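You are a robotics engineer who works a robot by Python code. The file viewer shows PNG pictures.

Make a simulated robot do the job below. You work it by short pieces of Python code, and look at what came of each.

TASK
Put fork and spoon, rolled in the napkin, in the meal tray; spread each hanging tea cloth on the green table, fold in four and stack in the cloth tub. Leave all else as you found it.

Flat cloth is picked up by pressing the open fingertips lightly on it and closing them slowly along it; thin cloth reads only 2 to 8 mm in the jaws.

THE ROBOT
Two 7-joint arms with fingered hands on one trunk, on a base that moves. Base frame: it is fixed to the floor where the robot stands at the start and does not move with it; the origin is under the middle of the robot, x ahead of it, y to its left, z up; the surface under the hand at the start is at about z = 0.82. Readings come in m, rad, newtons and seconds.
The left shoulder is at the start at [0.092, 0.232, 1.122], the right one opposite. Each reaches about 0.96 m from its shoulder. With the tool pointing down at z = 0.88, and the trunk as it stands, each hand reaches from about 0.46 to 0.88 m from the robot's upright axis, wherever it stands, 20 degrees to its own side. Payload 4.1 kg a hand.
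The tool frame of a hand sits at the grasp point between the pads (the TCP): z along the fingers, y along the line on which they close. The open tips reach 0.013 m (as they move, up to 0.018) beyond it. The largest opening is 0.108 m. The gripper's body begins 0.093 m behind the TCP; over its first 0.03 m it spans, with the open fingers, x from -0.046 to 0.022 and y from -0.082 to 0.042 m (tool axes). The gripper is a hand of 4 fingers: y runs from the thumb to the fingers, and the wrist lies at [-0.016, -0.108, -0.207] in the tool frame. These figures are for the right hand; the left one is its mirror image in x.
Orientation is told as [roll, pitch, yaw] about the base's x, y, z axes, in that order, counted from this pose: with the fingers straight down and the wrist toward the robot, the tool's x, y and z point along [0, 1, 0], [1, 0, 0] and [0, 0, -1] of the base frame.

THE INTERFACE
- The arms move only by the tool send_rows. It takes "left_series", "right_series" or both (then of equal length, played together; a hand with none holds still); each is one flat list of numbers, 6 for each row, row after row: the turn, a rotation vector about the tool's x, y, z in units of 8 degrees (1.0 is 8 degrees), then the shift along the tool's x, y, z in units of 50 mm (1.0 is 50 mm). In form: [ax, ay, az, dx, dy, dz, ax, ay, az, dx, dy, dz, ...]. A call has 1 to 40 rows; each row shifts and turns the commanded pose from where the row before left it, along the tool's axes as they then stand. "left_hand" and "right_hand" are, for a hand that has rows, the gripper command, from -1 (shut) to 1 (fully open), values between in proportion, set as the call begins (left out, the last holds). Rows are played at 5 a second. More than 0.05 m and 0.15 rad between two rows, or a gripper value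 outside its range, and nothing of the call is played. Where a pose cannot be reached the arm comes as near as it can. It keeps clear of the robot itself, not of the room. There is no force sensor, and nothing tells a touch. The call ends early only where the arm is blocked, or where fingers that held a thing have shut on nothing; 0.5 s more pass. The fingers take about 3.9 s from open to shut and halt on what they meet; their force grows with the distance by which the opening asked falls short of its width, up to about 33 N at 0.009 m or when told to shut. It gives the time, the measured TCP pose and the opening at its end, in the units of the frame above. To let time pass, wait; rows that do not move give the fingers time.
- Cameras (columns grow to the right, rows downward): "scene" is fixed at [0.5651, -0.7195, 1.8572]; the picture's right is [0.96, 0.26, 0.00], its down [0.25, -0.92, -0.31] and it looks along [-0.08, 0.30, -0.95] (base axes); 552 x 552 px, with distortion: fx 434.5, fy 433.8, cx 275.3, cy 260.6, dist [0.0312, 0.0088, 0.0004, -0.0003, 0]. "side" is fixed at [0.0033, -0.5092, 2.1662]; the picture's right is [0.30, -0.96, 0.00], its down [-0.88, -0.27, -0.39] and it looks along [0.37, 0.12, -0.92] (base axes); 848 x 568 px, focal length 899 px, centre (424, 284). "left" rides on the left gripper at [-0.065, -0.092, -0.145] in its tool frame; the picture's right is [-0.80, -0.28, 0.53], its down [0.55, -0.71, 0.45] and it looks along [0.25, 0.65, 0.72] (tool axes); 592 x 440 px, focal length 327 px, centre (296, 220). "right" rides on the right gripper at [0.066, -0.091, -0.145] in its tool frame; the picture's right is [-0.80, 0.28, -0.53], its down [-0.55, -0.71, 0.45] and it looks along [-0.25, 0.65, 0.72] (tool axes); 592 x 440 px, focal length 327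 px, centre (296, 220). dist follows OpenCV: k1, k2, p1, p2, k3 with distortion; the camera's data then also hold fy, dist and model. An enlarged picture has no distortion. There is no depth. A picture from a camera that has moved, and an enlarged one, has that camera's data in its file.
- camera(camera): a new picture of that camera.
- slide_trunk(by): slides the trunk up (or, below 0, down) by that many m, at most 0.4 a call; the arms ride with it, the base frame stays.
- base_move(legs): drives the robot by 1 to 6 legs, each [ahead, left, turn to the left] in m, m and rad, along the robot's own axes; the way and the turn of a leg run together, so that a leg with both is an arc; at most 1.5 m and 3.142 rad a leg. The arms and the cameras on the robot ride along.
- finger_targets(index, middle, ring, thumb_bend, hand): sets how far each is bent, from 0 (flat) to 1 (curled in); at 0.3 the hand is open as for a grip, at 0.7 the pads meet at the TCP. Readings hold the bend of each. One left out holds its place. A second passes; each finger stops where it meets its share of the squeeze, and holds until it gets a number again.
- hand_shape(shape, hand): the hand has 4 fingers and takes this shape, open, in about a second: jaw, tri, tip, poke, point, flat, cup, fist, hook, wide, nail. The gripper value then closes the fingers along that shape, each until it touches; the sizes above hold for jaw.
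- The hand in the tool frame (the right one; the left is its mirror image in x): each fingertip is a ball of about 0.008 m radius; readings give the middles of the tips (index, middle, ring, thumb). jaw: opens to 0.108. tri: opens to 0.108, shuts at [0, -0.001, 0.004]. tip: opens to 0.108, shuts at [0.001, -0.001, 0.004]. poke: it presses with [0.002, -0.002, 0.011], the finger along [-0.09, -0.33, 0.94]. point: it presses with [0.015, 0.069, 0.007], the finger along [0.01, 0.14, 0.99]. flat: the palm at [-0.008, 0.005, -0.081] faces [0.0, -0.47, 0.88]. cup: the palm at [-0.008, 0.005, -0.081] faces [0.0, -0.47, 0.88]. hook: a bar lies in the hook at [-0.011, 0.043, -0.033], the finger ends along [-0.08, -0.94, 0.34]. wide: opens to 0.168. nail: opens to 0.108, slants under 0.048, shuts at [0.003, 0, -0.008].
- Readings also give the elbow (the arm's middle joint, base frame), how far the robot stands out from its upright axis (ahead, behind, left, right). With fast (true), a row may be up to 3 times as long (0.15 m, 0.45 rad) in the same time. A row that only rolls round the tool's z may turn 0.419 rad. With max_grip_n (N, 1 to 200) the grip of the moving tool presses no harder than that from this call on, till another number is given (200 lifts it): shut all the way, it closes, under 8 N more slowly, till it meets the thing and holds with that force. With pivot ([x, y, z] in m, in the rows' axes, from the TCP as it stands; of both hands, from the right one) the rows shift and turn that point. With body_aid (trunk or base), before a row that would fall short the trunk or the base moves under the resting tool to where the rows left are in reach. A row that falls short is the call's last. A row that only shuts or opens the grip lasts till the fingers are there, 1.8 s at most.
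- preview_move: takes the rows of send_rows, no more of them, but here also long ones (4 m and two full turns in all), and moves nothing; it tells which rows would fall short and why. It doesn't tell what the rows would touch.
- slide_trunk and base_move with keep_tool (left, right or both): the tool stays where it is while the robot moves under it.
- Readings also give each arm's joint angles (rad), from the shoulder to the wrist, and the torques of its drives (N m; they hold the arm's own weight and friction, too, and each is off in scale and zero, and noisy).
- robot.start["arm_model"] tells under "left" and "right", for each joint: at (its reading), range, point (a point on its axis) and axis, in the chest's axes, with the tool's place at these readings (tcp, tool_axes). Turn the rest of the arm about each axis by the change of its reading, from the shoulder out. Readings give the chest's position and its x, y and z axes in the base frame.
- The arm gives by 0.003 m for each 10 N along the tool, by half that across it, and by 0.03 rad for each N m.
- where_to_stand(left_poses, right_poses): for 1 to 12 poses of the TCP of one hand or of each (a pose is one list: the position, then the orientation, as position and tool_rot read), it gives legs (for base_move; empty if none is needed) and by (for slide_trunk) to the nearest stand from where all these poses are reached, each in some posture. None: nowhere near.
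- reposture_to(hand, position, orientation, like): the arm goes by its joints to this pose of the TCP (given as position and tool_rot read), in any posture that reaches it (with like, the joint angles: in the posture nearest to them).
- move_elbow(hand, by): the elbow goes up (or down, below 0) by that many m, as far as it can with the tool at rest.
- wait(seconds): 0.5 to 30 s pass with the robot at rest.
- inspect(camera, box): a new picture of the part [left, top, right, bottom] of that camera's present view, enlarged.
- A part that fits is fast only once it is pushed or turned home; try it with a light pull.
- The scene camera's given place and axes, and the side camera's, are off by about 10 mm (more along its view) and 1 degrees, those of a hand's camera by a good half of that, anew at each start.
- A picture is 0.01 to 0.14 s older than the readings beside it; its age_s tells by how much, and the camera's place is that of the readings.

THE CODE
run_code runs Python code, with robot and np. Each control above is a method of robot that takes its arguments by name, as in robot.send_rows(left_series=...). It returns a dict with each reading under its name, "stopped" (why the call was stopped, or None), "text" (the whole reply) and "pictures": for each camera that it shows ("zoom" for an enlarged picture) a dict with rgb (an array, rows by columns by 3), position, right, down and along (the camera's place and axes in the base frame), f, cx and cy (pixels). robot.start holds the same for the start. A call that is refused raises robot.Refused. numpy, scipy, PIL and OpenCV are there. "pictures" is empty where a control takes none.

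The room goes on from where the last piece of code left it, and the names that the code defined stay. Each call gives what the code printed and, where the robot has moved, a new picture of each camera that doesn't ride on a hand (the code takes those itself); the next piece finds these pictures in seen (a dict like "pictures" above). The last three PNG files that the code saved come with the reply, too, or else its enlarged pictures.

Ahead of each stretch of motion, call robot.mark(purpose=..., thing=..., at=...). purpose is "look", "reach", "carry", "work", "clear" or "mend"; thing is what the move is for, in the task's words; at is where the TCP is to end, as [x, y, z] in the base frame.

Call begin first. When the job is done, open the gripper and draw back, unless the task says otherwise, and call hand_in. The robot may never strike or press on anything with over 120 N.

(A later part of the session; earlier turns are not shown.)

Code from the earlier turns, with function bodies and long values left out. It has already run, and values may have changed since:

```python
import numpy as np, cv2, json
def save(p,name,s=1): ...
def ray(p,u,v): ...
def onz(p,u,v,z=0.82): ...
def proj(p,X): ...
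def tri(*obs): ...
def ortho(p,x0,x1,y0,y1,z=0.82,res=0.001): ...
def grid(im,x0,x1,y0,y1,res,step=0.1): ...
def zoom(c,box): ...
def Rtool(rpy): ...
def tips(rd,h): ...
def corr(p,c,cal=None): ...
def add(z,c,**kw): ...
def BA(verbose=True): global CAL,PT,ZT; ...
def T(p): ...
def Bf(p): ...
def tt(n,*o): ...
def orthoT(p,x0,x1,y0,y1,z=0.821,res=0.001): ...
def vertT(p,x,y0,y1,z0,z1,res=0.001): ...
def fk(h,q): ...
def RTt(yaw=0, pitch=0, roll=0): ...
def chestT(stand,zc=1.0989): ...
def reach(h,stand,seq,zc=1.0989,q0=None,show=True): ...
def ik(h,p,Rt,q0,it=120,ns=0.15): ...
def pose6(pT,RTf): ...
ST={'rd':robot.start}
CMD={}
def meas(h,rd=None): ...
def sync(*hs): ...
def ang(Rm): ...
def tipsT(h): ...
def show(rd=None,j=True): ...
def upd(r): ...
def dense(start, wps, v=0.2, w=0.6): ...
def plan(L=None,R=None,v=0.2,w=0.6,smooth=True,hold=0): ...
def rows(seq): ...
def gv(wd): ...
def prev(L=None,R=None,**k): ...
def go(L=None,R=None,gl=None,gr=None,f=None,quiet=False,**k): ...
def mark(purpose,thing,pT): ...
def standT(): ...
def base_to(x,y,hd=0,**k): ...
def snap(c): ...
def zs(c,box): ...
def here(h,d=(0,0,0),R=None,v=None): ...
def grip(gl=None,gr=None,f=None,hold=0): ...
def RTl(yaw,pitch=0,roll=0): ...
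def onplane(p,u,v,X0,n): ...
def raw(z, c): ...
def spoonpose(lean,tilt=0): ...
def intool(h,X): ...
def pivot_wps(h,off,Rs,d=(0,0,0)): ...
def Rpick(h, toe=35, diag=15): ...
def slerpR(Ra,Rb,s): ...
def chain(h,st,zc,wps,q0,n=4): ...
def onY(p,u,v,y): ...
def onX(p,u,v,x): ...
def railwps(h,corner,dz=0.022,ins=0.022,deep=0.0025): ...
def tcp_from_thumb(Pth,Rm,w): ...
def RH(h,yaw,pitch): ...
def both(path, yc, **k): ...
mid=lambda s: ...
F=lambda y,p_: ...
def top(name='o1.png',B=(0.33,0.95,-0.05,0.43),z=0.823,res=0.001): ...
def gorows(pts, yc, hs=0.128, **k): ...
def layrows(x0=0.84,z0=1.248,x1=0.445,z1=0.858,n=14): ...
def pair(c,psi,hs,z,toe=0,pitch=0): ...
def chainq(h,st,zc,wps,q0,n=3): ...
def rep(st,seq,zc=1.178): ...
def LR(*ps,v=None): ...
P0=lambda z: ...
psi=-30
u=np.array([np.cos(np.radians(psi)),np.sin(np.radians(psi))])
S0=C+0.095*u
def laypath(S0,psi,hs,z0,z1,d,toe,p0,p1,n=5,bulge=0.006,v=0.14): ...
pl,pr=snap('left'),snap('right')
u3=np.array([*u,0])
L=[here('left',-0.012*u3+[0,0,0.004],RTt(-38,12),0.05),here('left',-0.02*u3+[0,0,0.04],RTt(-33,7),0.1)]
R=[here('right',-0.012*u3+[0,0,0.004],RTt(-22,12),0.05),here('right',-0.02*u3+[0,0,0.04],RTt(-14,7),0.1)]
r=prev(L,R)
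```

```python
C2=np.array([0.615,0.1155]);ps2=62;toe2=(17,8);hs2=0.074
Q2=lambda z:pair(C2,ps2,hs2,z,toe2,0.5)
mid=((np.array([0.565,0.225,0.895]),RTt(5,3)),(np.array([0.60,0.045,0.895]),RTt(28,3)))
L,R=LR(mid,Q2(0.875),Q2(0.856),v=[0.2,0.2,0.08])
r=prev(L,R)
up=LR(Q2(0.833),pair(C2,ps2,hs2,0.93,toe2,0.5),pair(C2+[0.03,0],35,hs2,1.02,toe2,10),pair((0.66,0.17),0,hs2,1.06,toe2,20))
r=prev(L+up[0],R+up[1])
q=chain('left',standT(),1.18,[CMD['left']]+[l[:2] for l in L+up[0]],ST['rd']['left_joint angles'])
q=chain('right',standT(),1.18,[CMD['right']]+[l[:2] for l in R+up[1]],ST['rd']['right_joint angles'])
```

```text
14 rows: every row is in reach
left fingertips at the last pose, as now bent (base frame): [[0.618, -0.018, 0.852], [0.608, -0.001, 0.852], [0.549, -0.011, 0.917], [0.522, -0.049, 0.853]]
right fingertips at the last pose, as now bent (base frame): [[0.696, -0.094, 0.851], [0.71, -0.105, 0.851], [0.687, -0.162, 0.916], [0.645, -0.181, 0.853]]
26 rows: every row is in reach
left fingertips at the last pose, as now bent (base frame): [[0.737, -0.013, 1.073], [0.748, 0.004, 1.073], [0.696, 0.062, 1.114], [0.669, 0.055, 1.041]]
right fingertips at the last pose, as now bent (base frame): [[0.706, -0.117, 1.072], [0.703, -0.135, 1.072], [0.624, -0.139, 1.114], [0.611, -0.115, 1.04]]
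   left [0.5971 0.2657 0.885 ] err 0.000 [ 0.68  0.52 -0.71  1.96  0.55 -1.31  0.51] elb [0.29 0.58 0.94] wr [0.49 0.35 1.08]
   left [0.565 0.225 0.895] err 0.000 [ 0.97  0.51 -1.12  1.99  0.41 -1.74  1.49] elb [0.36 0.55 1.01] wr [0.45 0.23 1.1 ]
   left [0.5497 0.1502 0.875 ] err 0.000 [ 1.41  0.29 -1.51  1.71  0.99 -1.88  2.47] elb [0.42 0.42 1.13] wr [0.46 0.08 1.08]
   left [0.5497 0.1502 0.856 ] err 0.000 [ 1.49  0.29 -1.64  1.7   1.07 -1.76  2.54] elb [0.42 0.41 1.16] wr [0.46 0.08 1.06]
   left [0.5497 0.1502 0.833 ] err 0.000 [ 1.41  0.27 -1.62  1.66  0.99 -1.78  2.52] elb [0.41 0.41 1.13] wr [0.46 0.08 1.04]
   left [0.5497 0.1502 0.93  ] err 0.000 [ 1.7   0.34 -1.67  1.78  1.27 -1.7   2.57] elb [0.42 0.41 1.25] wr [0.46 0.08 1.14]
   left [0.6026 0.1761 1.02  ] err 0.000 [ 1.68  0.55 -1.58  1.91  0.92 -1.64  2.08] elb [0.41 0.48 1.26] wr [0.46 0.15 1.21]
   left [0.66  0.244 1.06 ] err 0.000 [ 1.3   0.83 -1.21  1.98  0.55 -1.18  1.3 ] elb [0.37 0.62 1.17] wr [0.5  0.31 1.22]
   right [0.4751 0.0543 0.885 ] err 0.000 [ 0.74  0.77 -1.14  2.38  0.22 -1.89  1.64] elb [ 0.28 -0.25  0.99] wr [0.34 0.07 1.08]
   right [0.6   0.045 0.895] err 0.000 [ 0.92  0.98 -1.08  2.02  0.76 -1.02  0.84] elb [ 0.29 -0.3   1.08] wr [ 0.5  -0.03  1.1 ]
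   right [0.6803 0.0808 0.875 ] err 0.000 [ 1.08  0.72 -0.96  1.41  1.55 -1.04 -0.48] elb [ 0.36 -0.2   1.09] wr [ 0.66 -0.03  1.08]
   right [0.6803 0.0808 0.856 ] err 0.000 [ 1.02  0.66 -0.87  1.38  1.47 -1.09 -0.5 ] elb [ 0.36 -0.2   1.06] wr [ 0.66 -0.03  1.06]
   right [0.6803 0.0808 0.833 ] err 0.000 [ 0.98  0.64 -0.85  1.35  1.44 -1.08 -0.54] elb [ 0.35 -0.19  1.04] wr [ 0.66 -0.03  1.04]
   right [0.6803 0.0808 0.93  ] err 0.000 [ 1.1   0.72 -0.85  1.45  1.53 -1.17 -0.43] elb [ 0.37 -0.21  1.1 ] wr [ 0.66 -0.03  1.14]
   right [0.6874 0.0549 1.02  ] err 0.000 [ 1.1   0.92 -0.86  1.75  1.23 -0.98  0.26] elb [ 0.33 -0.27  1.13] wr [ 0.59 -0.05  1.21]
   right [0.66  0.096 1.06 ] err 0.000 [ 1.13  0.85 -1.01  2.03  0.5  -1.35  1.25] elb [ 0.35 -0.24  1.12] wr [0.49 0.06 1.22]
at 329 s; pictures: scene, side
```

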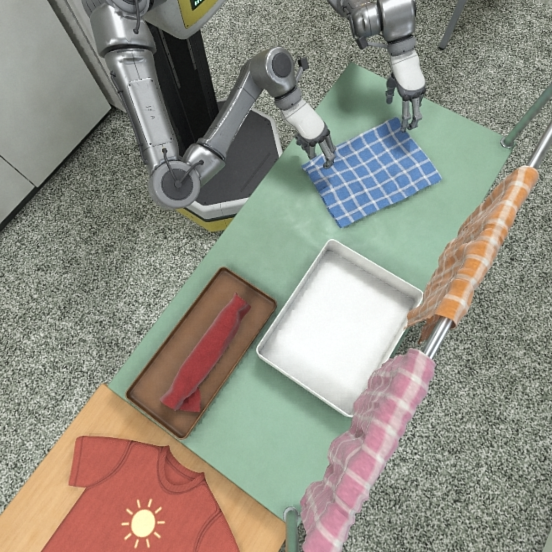

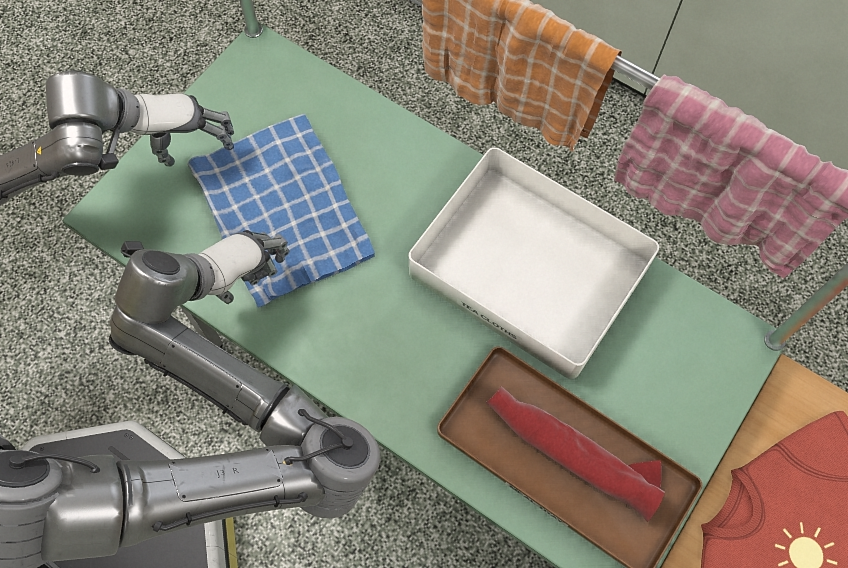

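```python
mark('reach','blue tea cloth',Q2(0.833)[1][0])
go(L,R)
print(T(ST['rd']['left_elbow']),T(ST['rd']['right_elbow']));print(tipsT('left'),tipsT('right'))
sc,sd=top('o1.png',B=(0.36,0.90,-0.15,0.38),z=0.826)
pl,pr=snap('left'),snap('right');save(np.hstack([pl['rgb'],pr['rgb']]),'o2.png',1.3)
```

```text
t 331.9 stopped None
left [0.55   0.1493 0.8568] [45.   0.7 -0.1] w 0.0862 dev [ 0.3 -0.9  0.8] q [ 1.3   0.27 -1.44  1.71  0.85 -1.96  2.42]
right [0.681  0.0805 0.8559] [70.   0.6  0. ] w 0.0883 dev [ 0.7 -0.3 -0.1] q [ 1.18  0.78 -1.2   1.44  1.67 -0.86 -0.47]
[0.4076 0.4222 1.088 ] [ 0.3714 -0.2168  1.122 ]
[[0.5928 0.177  0.8522]
 [0.579  0.1919 0.8526]
 [0.5251 0.163  0.9166]
 [0.5107 0.1185 0.8535]] [[0.6891 0.1303 0.8514]
 [0.7064 0.1237 0.8508]
 [0.7039 0.0621 0.9157]
 [0.6698 0.0313 0.8527]]
at 332 s; pictures: scene, side, o1.png, o2.png
```

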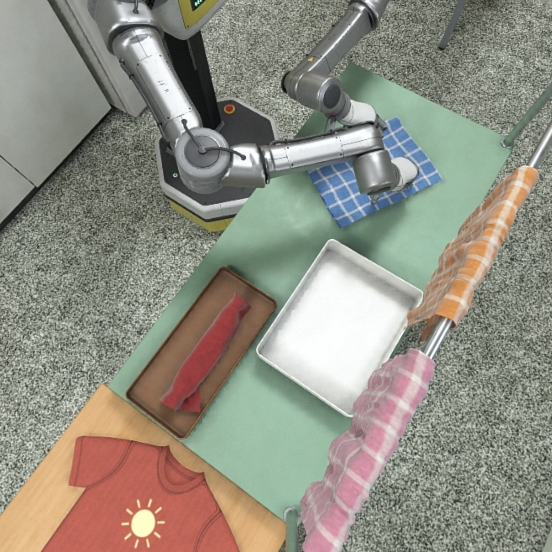

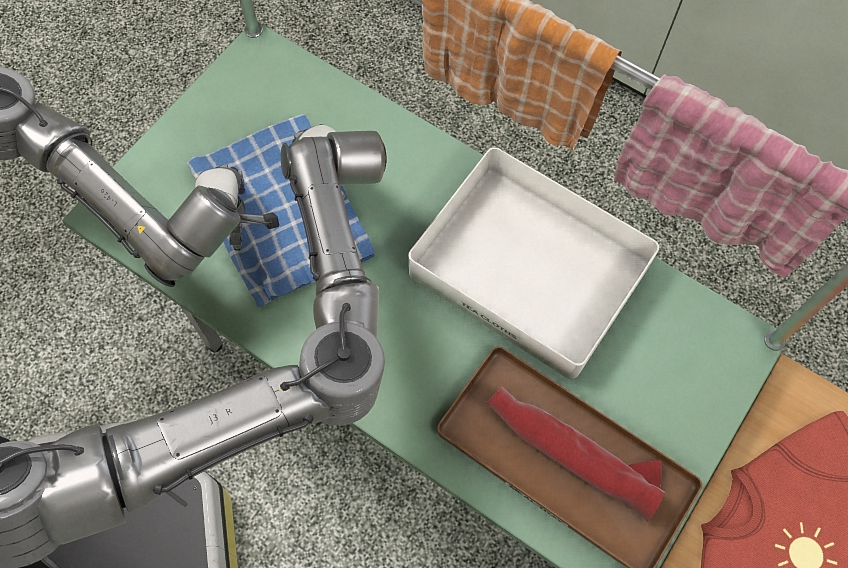

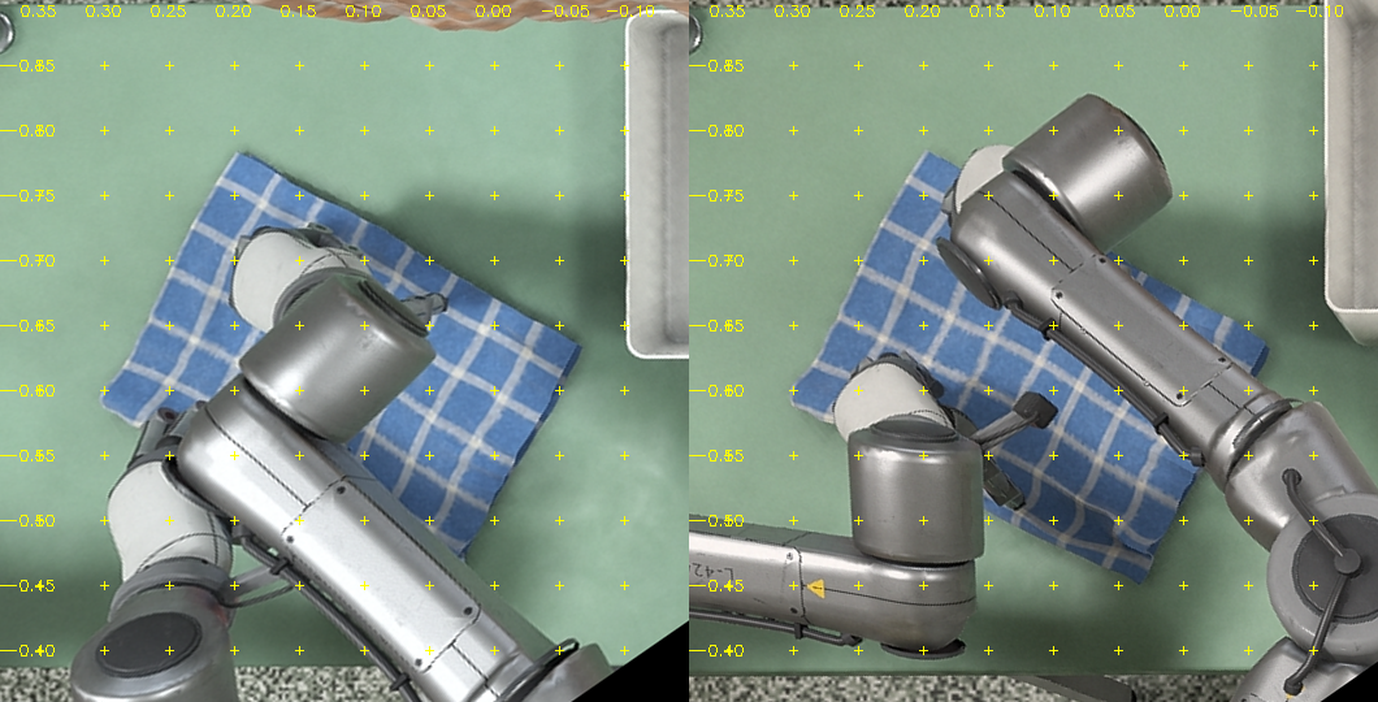

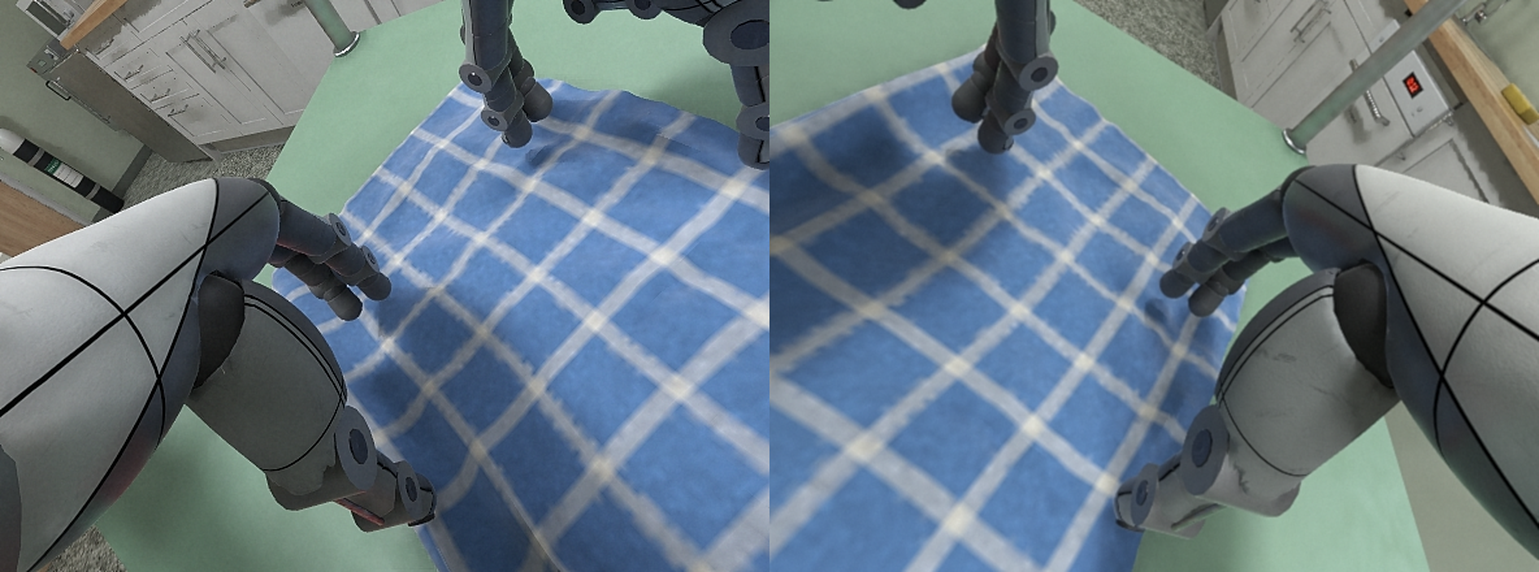

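```python
C2b=C2+0.0015*np.array([0.883,-0.469]);hs2=0.0725
L,R=LR(pair(C2b,ps2,hs2,0.833,toe2,0.5),v=[0.04]);go(L,R)
mark('work','blue tea cloth',pair(C2b,ps2,hs2,0.875,toe2,0.5)[1][0])
grip(0,0,f=15,hold=2)
L,R=LR(pair(C2b,ps2,hs2+0.001,0.875,toe2,0.5),v=[0.07]);go(L,R)
sc,sd=top('o1.png',B=(0.36,0.90,-0.15,0.38),z=0.826)
pl,pr=snap('left'),snap('right');save(np.hstack([pl['rgb'],pr['rgb']]),'o2.png',1.3)
```

```text
t 333.1 stopped None
left [0.5525 0.1477 0.8339] [44.9  0.7 -0.1] w 0.0862 dev [ 0.2 -1.2  0.9] q [ 1.34  0.26 -1.54  1.68  0.9  -1.86  2.48]
right [0.6813 0.0803 0.8343] [69.9  0.6 -0.2] w 0.0854 dev [ 1.  -0.5  1.3] q [ 1.16  0.76 -1.2   1.41  1.66 -0.84 -0.49]
t 337.8 stopped None
left [0.5523 0.1472 0.8348] [44.9  0.6 -0.1] w 0.0 dev [-0.1 -1.6  1.8] q [ 1.34  0.26 -1.54  1.68  0.9  -1.86  2.48]
right [0.6808 0.0806 0.8346] [70.   0.6 -0.1] w 0.0103 dev [ 0.4 -0.2  1.6] q [ 1.16  0.76 -1.2   1.41  1.66 -0.84 -0.49]
t 339.1 stopped None
left [0.5512 0.1476 0.8756] [44.9  0.6 -0.1] w 0.0 dev [-0.2 -1.7  0.6] q [ 1.48  0.31 -1.58  1.75  1.06 -1.83  2.54]
right [0.6816 0.0795 0.8746] [70.   0.5 -0.1] w 0.0098 dev [ 0.3 -0.8 -0.4] q [ 1.21  0.8  -1.19  1.45  1.68 -0.88 -0.45]
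at 339 s; pictures: scene, side, o1.png, o2.png
```

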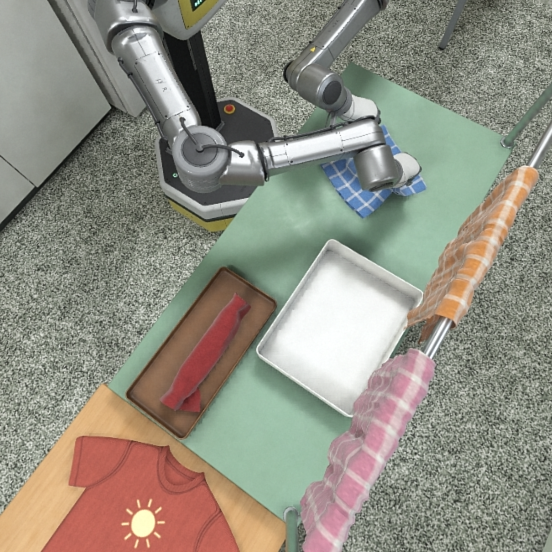

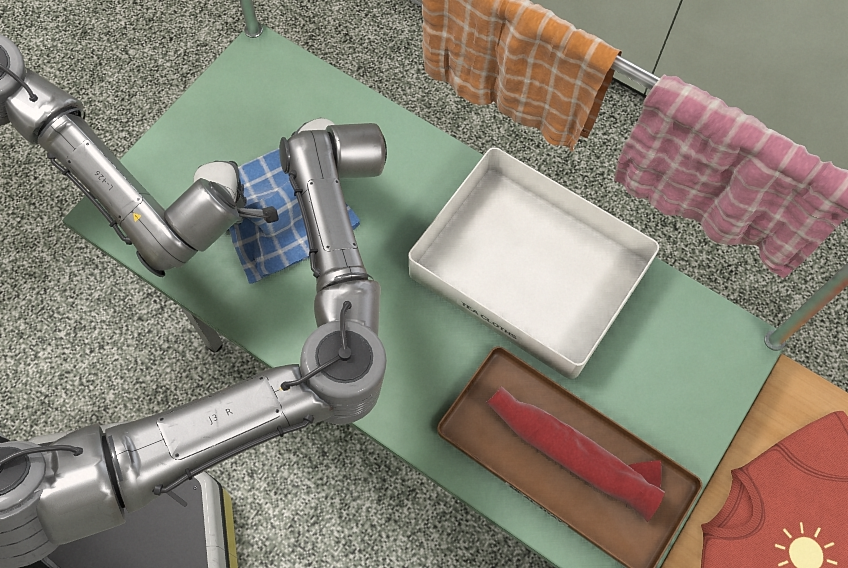

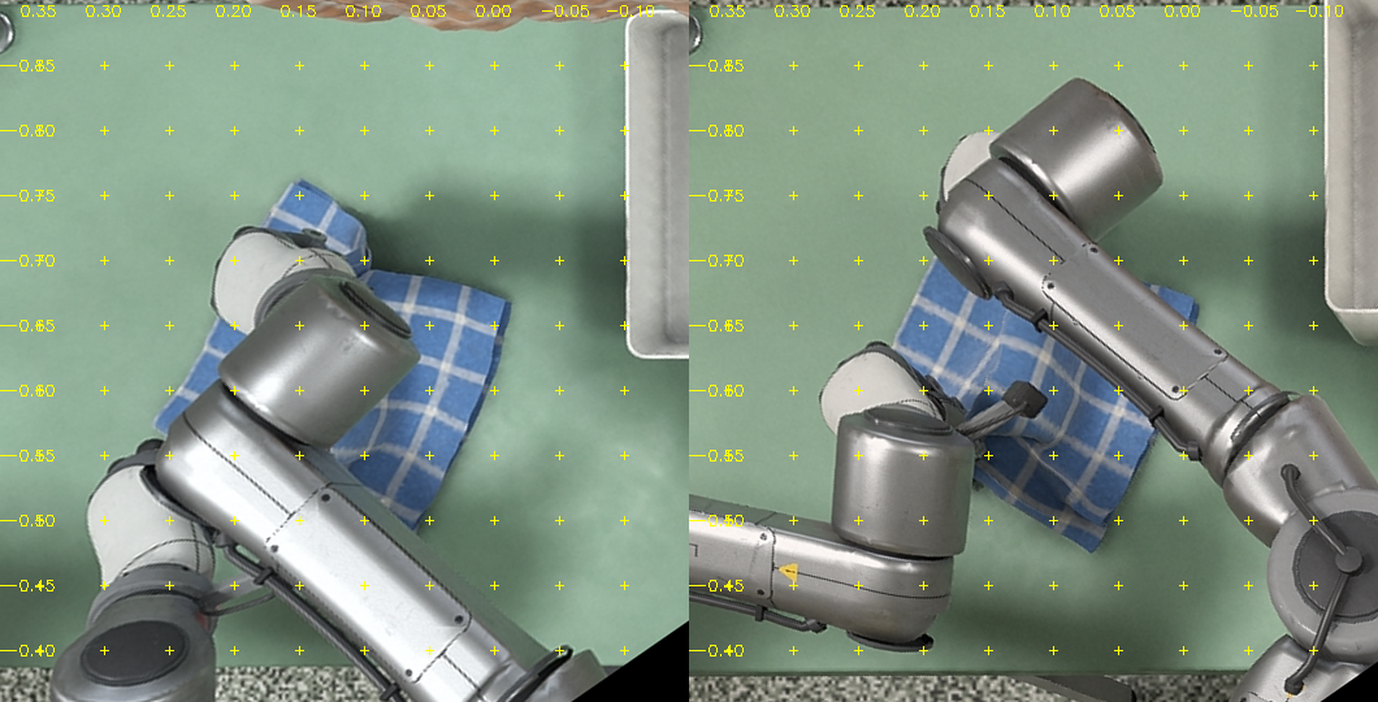

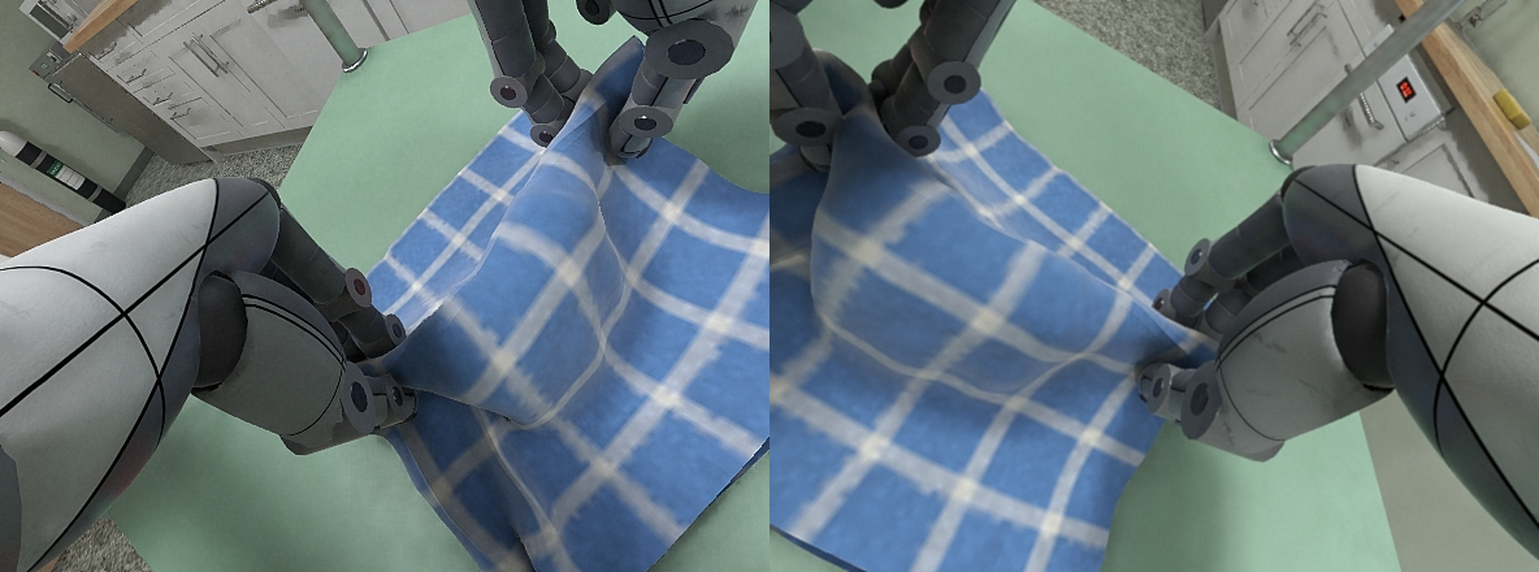

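```python
hq=0.0745
L,R=LR(pair(C2b,ps2-3,hq,0.935,toe2,0.5),pair(C2b+[0.025,0.015],38,hq,1.01,toe2,6),pair((0.67,0.16),15,hq,1.045,toe2,14),pair((0.68,0.185),0,hq,1.05,(15,10),18),v=[0.13,0.15,0.15,0.12])
mark('carry','blue tea cloth',(0.72,-0.36,0.85))
r=prev(L,R)
if 'every row is in reach' in r['text']: go(L,R)
print(T(ST['rd']['left_elbow']),T(ST['rd']['right_elbow']))
a=zs('scene',(300,70,500,270));b=zs('side',(100,20,400,220));save(np.hstack([a['rgb'],b['rgb'][:552]]),'o1.png')
pl,pr=snap('left'),snap('right');save(np.hstack([pl['rgb'],pr['rgb']]),'o2.png',1.3)
```

```text
11 rows: every row is in reach
left fingertips at the last pose, as now bent (base frame): [[0.726, 0.021, 1.047], [0.737, 0.038, 1.048], [0.72, 0.069, 1.116], [0.718, 0.037, 1.043]]
right fingertips at the last pose, as now bent (base frame): [[0.694, -0.103, 1.05], [0.689, -0.121, 1.05], [0.65, -0.132, 1.116], [0.675, -0.107, 1.047]]
t 342.2 stopped None
left [0.6806 0.2585 1.0511] [-15.1  18.1  -0.2] w 0.0 dev [ 0.6 -1.   1.1] q [ 1.62  0.93 -1.66  1.95  0.6  -0.93  1.59]
right [0.6808 0.1105 1.0501] [10.  18.  -0.2] w 0.0067 dev [ 0.8 -0.   0.1] q [ 1.26  0.87 -1.18  1.97  0.56 -1.24  1.31]
[0.3672 0.6196 1.277 ] [ 0.3657 -0.2377  1.164 ]
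at 343 s; pictures: scene, side, o1.png, o2.png
```

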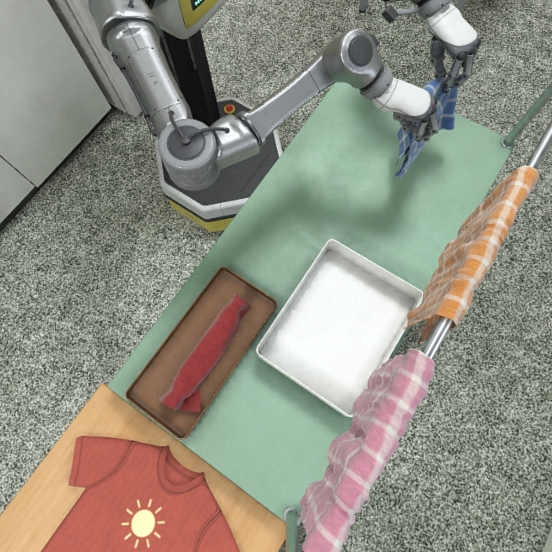

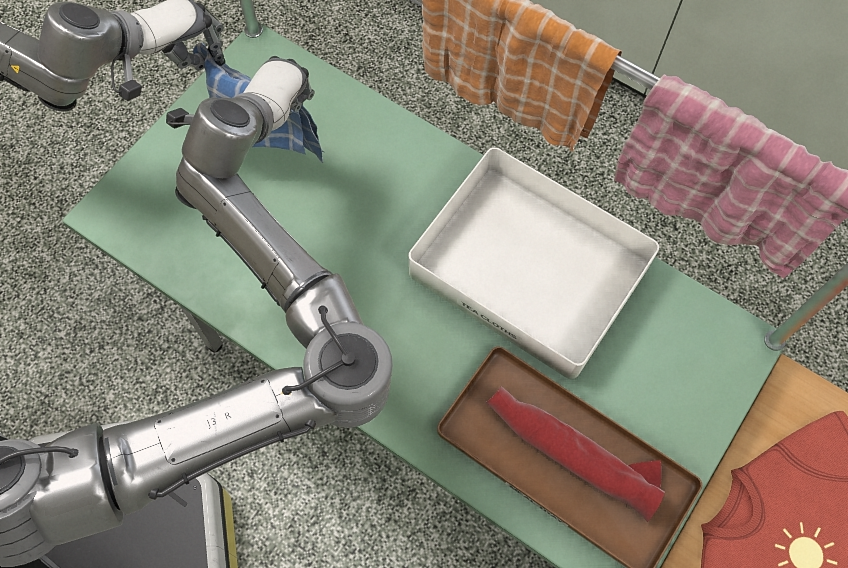

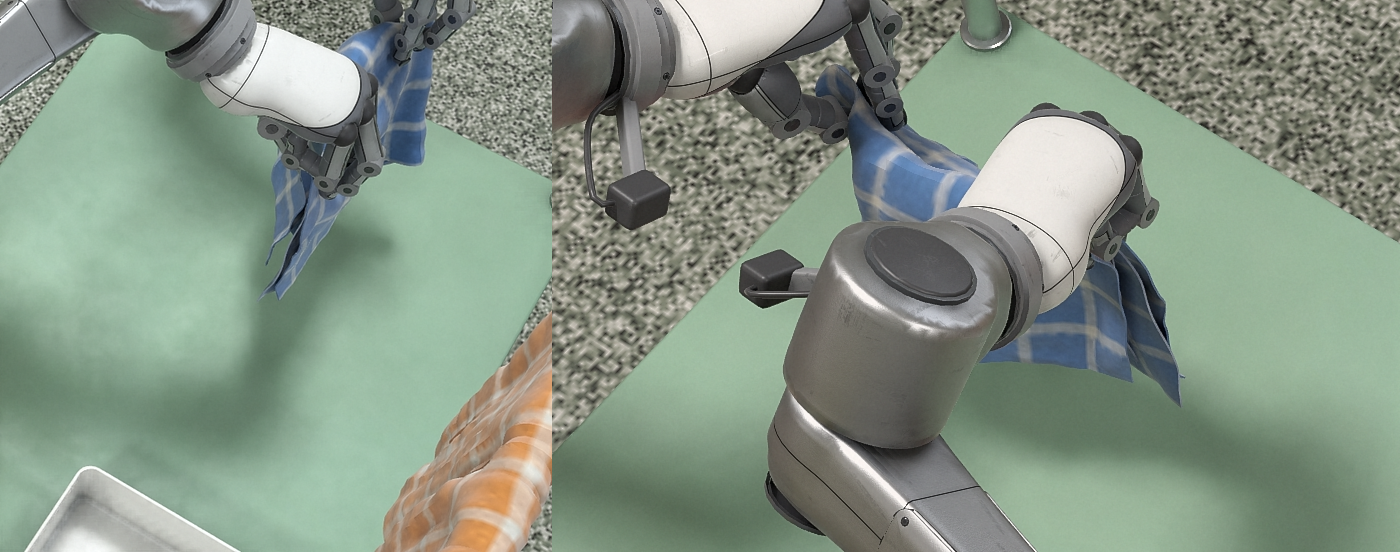

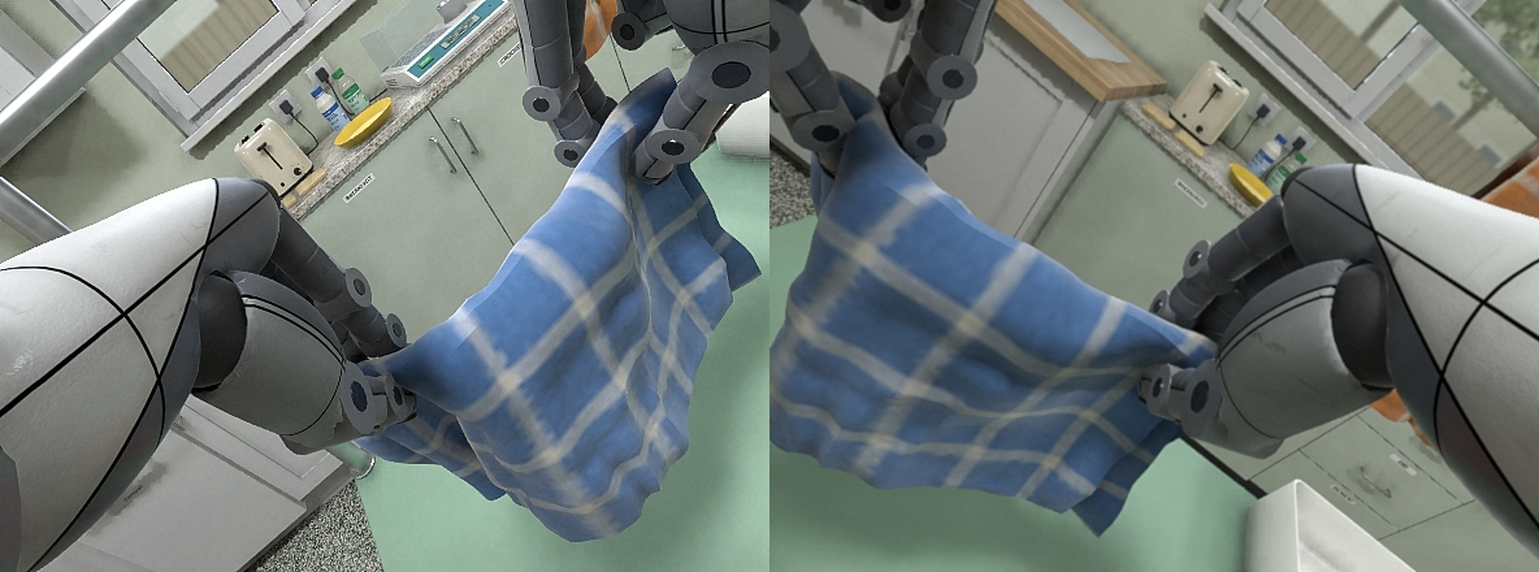

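```python
for n_,pa,pb in (('far outer',(279,298),(1183-552,377)),('far inner',(262,297),(1180-552,405)),('near',(266,265),(1132-552,381))):
    tt(n_,(a,*pa),(b,*pb))
r=base_to(-0.02,-0.272,0);show()
a=zs('scene',(240,220,450,430));b=zs('side',(370,110,700,390));save(np.hstack([a['rgb'],b['rgb'][:552]]),'o1.png')
pl,pr=snap('left'),snap('right');save(np.hstack([pl['rgb'],pr['rgb']]),'o2.png',1.3)
```

```text
far outer [0.6984 0.0787 0.9237] [0.0009, 0.0009]
far inner [0.6851 0.072  0.9203] [0.0024, 0.0024]
near [0.6746 0.0947 0.9349] [0.0001, 0.0001]
stand [-0.0198 -0.2687  0.2945] None
t 346.7 stopped None
left [ 0.7122 -0.2133  1.0502] [-14.9  18.1  -0.3] w 0.0 dev [0. 0. 0.] q [ 1.62  0.93 -1.66  1.95  0.6  -0.93  1.6 ]
right [ 0.7126 -0.3616  1.0493] [10.1 17.9 -0.2] w 0.0067 dev [0. 0. 0.] q [ 1.26  0.87 -1.18  1.97  0.57 -1.24  1.31]
at 347 s; pictures: scene, side, o1.png, o2.png
```

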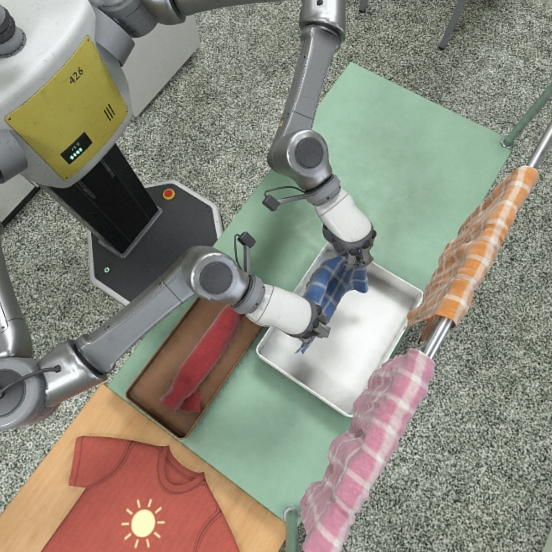

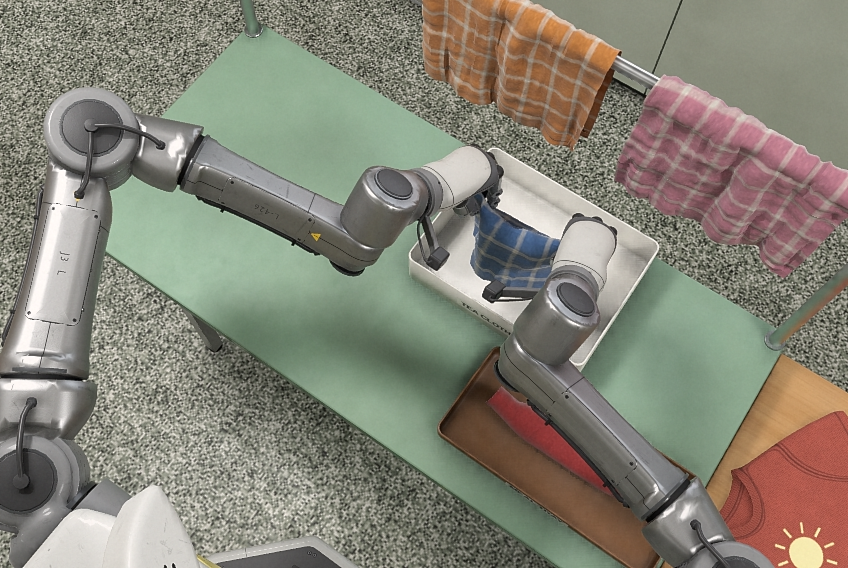

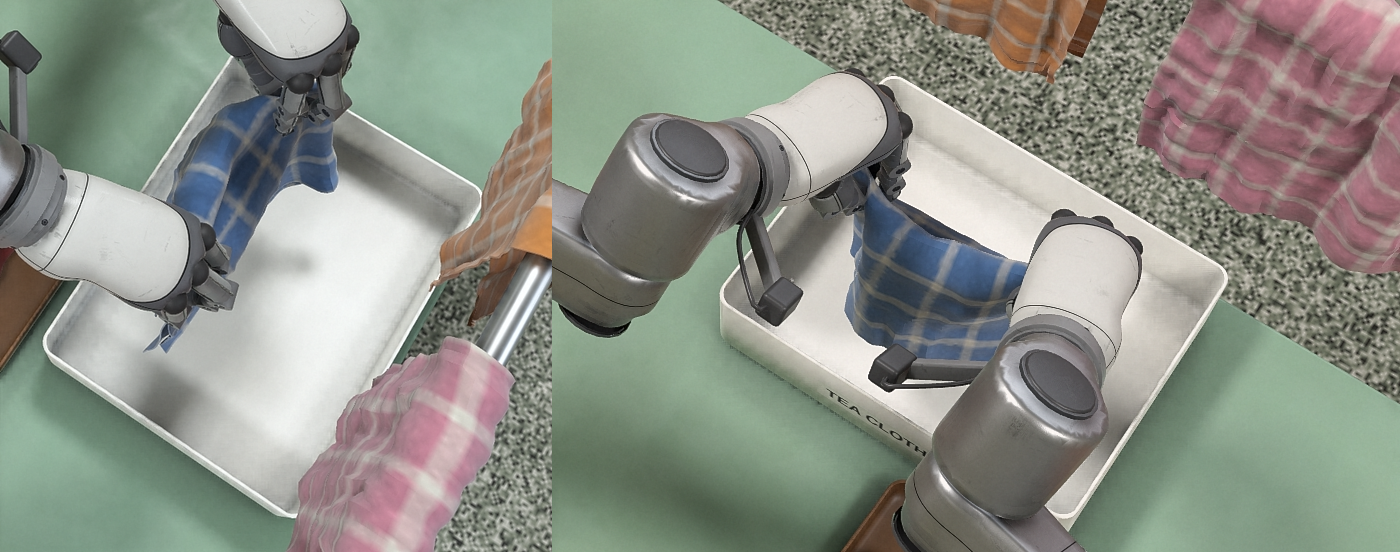

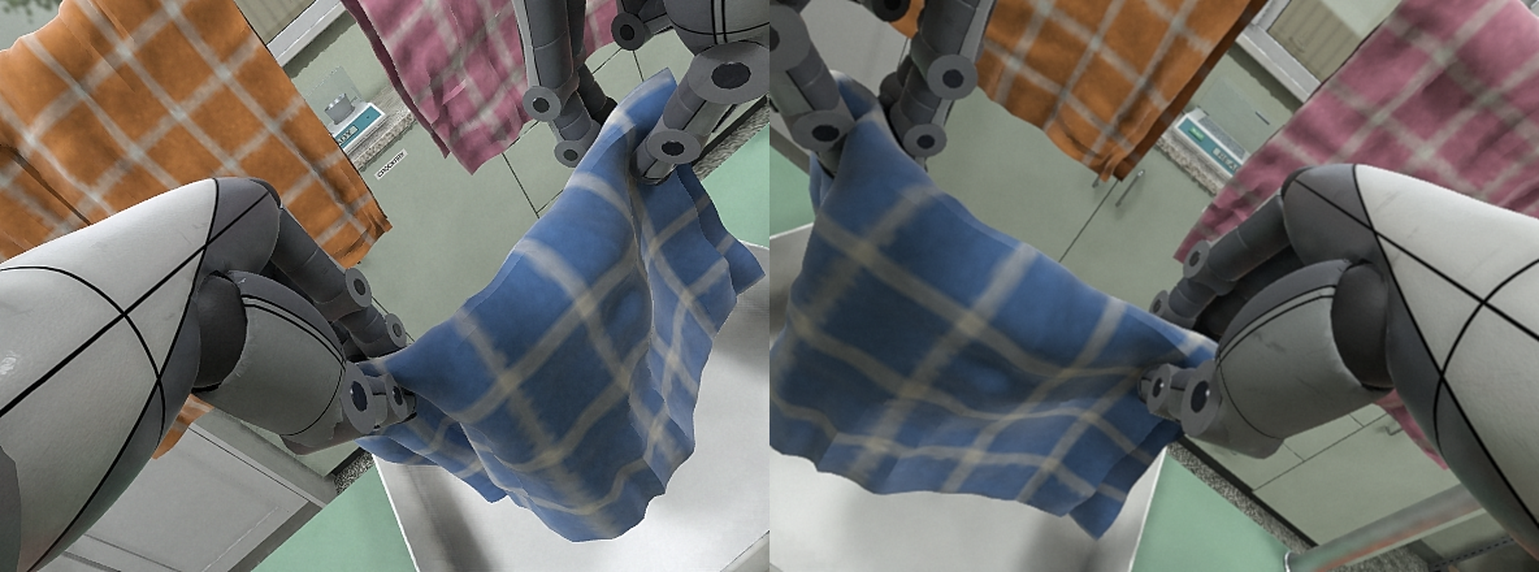

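```python
def on_toolx(pic,u_,v_,h,x0):
    p,Rm=meas(h);A=T(onz(pic,u_,v_,0.5));B_=T(onz(pic,u_,v_,0.9))
    A=Rm.T@(A-p);B_=Rm.T@(B_-p);s=(x0-A[0])/(B_[0]-A[0]);return A+s*(B_-A)
for n_,uv in (('distal',(672,148)),('mid',(732,78)),('mid outer',(766,85)),('mid low',(745,108))):
    print(n_,on_toolx(pl,uv[0]/1.3,uv[1]/1.3,'right',0.008))
for n_,uv in (('distal',(826,133)),('mid',(786,57))):
    print(n_,on_toolx(pr,(uv[0]-770)/1.3,uv[1]/1.3,'left',-0.008))
# own camera view of own thumb
for n_,uv in (('distal',(398,396)),('mid',(360,398)),('base low',(300,455)),('base',(283,437)),('palm low',(195,392)),('palm',(130,470))):
    print('own',n_,on_toolx(pl,uv[0]/1.3,uv[1]/1.3,'left',-0.006))
for n_,pic,uv in (('near-right',a,(45,348)),('near-left',b,(722-552,292)),('far-left',b,(890-552,77)),('far-right',b,(1226-552,275)),('far-left',a,(480,193)),('far-right',a,(290,516))):
    print(n_,T(onz(pic,*uv,0.895)))
```

```text
distal [ 0.008  -0.0165 -0.0146]
mid [ 0.008  -0.0319 -0.0463]
mid outer [ 0.008  -0.0407 -0.0452]
mid low [ 0.008  -0.0368 -0.0366]
distal [-0.008  -0.0195 -0.0141]
mid [-0.008  -0.0258 -0.0419]
own distal [-0.006  -0.0154 -0.0049]
own mid [-0.006  -0.0255 -0.036 ]
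own base low [-0.006  -0.0515 -0.0716]
own base [-0.006  -0.048  -0.0768]
own palm low [-0.006  -0.0434 -0.1012]
own palm [-0.006  -0.0608 -0.1127]
near-right [ 0.6417 -0.4455  0.895 ]
near-left [ 0.6426 -0.1316  0.895 ]
far-left [ 0.8787 -0.1321  0.895 ]
far-right [ 0.8798 -0.4435  0.895 ]
far-left [ 0.8776 -0.132   0.895 ]
far-right [ 0.8761 -0.4459  0.895 ]
at 347 s; pictures: none, as the robot has not moved
```

```python
YT=-0.288
tb=lambda x,z,p,toe=(12,8),hs=0.075:pair((x,YT),0,hs,z,toe,p)
L,R=LR(tb(0.76,1.02,30),tb(0.805,0.972,40),v=[0.1,0.08])
r=prev(L,R)
if 'every row is in reach' in r['text']: go(L,R)
print(T(ST['rd']['left_elbow']),T(ST['rd']['right_elbow']))
def tubpics():
    a=zs('scene',(240,220,450,430));b=zs('side',(370,110,700,390));save(np.hstack([a['rgb'],b['rgb'][:552]]),'o1.png')
    pl,pr=snap('left'),snap('right');save(np.hstack([pl['rgb'],pr['rgb']]),'o2.png',1.3);return a,b,pl,pr
a,b,pl,pr=tubpics()
```

```text
7 rows: every row is in reach
left fingertips at the last pose, as now bent (base frame): [[0.697, -0.467, 0.971], [0.707, -0.45, 0.972], [0.667, -0.408, 1.023], [0.691, -0.453, 0.961]]
right fingertips at the last pose, as now bent (base frame): [[0.661, -0.591, 0.977], [0.657, -0.609, 0.976], [0.595, -0.616, 1.024], [0.645, -0.596, 0.968]]
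t 349.7 stopped None
left [ 0.8048 -0.2132  0.9714] [-11.9  40.2  -0.1] w 0.0 dev [-0.2 -0.2 -0.6] q [ 1.26  0.75 -1.56  1.55 -0.19 -0.85  1.9 ]
right [ 0.8054 -0.3638  0.9726] [ 8.  40.1 -0.1] w 0.0067 dev [ 0.4 -0.8  0.6] q [ 1.01  0.7  -1.18  1.58 -0.18 -0.9   1.54]
[0.4128 0.1247 1.133 ] [ 0.386  -0.6789  1.051 ]
at 350 s; pictures: scene, side, o1.png, o2.png
```

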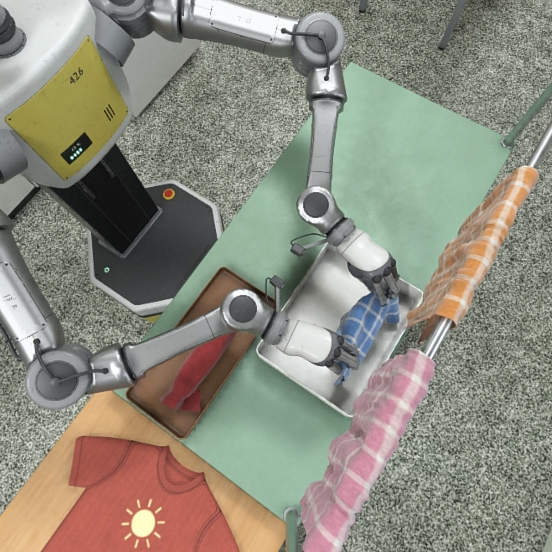

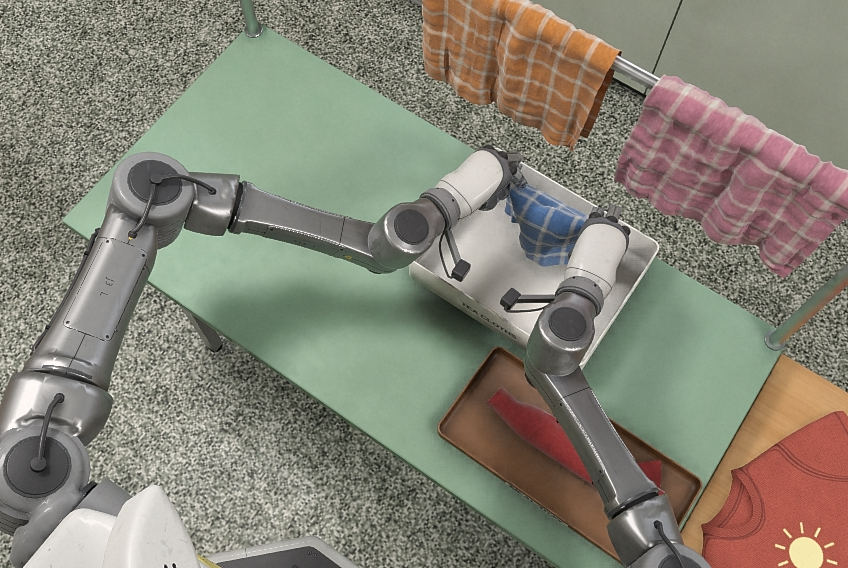

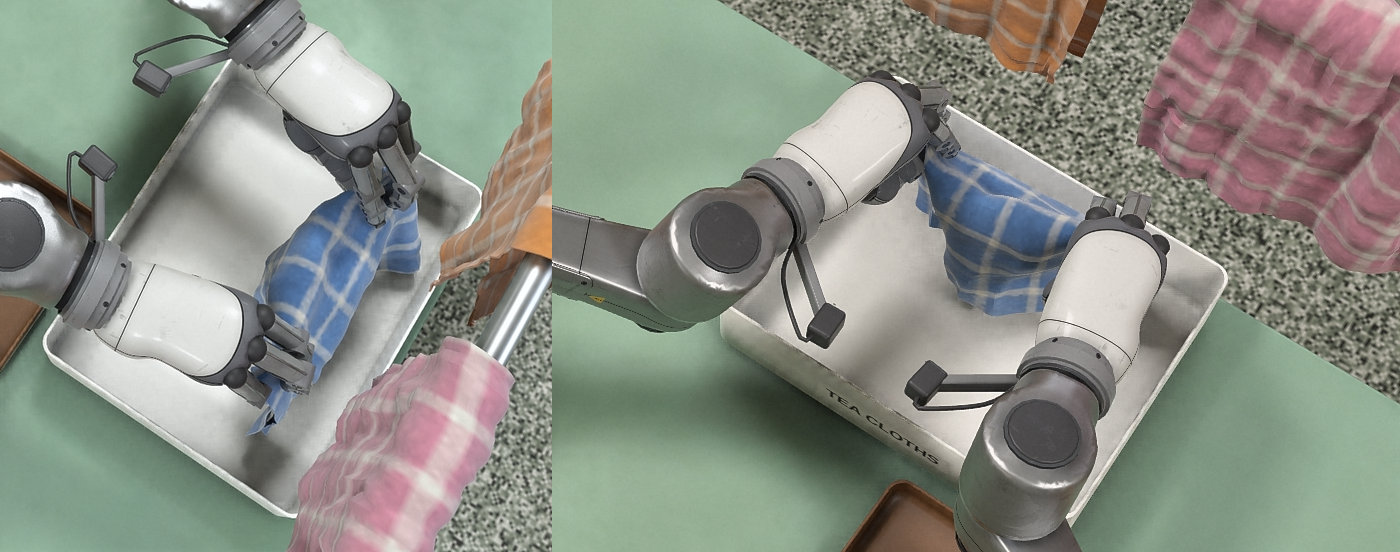

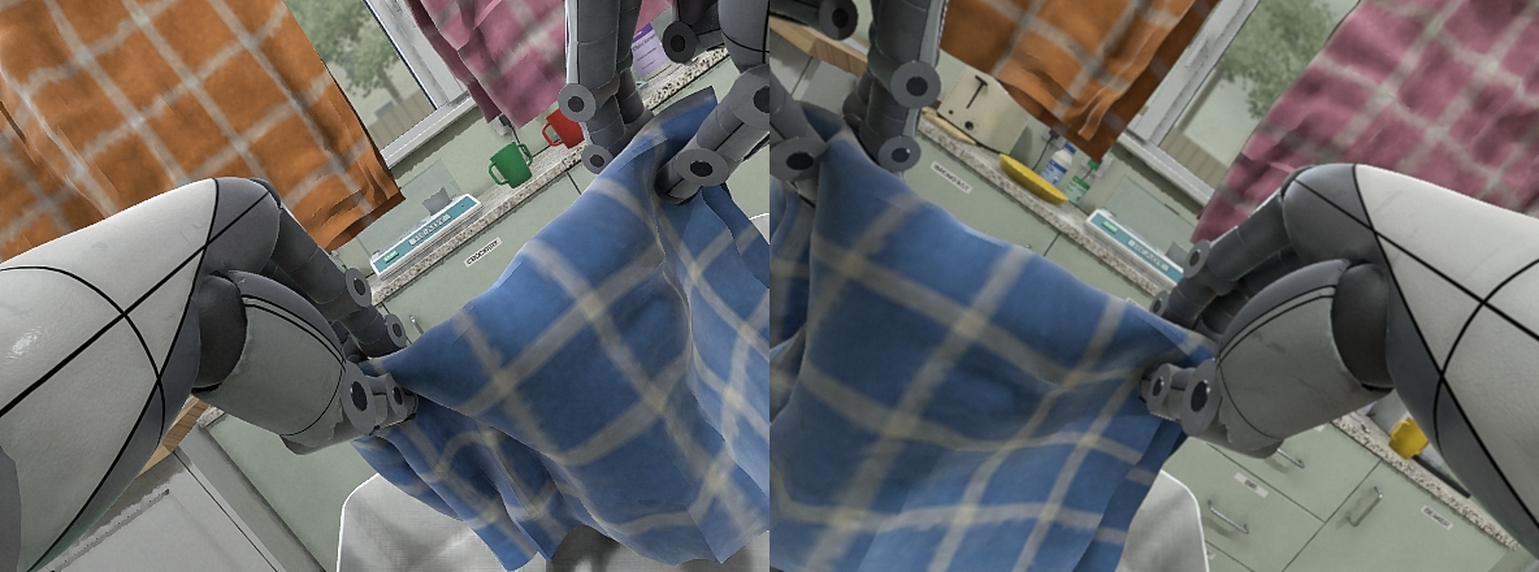

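```python
for z in (0.84,0.855):
    print(z,'bulge',T(onz(b,990-552,316,z)),T(onz(b,960-552,300,z)),'far-left corner',T(onz(a,418,272,z)),'right corners',T(onz(a,250,436,z)),T(onz(a,277,425,z)))
tt('bulge',(b,990-552,316),(pl,722/1.3,562/1.3))
tt('far-left',(a,418,272),(pl,510/1.3,570/1.3))
```

```text
0.84 bulge [ 0.7695 -0.3045  0.84  ] [ 0.7676 -0.2773  0.84  ] far-left corner [ 0.8727 -0.2047  0.84  ] right corners [ 0.8221 -0.4063  0.84  ] [ 0.8365 -0.3859  0.84  ]
0.855 bulge [ 0.7627 -0.3066  0.855 ] [ 0.7608 -0.2796  0.855 ] far-left corner [ 0.871  -0.2091  0.855 ] right corners [ 0.8211 -0.4078  0.855 ] [ 0.8353 -0.3876  0.855 ]
bulge [ 0.7924 -0.2943  0.8036] [0.0077, 0.0077]
far-left [ 0.8788 -0.1891  0.7865] [0.0, 0.0]
at 350 s; pictures: none, as the robot has not moved
```

```python
L,R=LR(tb(0.846,0.962,45,(9,7)),tb(0.847,0.940,45,(9,7)),tb(0.81,0.936,42,(9,7)),tb(0.77,0.915,36,(9,7)),v=[0.07,0.05,0.07,0.08])
r=prev(L,R)
if 'every row is in reach' in r['text']: go(L,R,smooth=False)
a,b,pl,pr=tubpics()
```

```text
11 rows: every row is in reach
left fingertips at the last pose, as now bent (base frame): [[0.664, -0.456, 0.913], [0.673, -0.438, 0.914], [0.635, -0.4, 0.97], [0.657, -0.442, 0.905]]
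right fingertips at the last pose, as now bent (base frame): [[0.629, -0.58, 0.919], [0.624, -0.598, 0.918], [0.566, -0.605, 0.97], [0.612, -0.585, 0.911]]
t 353.9 stopped None
left [ 0.7697 -0.2131  0.9151] [-9.1 35.9  0. ] w 0.0 dev [-0.3 -0.1  0.1] q [ 1.19  0.72 -1.58  1.62 -0.17 -0.97  1.88]
right [ 0.7701 -0.3634  0.9157] [ 7.  36.2  0. ] w 0.0067 dev [ 0.1 -0.4  0.7] q [ 0.92  0.68 -1.2   1.64 -0.21 -0.96  1.55]
at 354 s; pictures: scene, side, o1.png, o2.png
```

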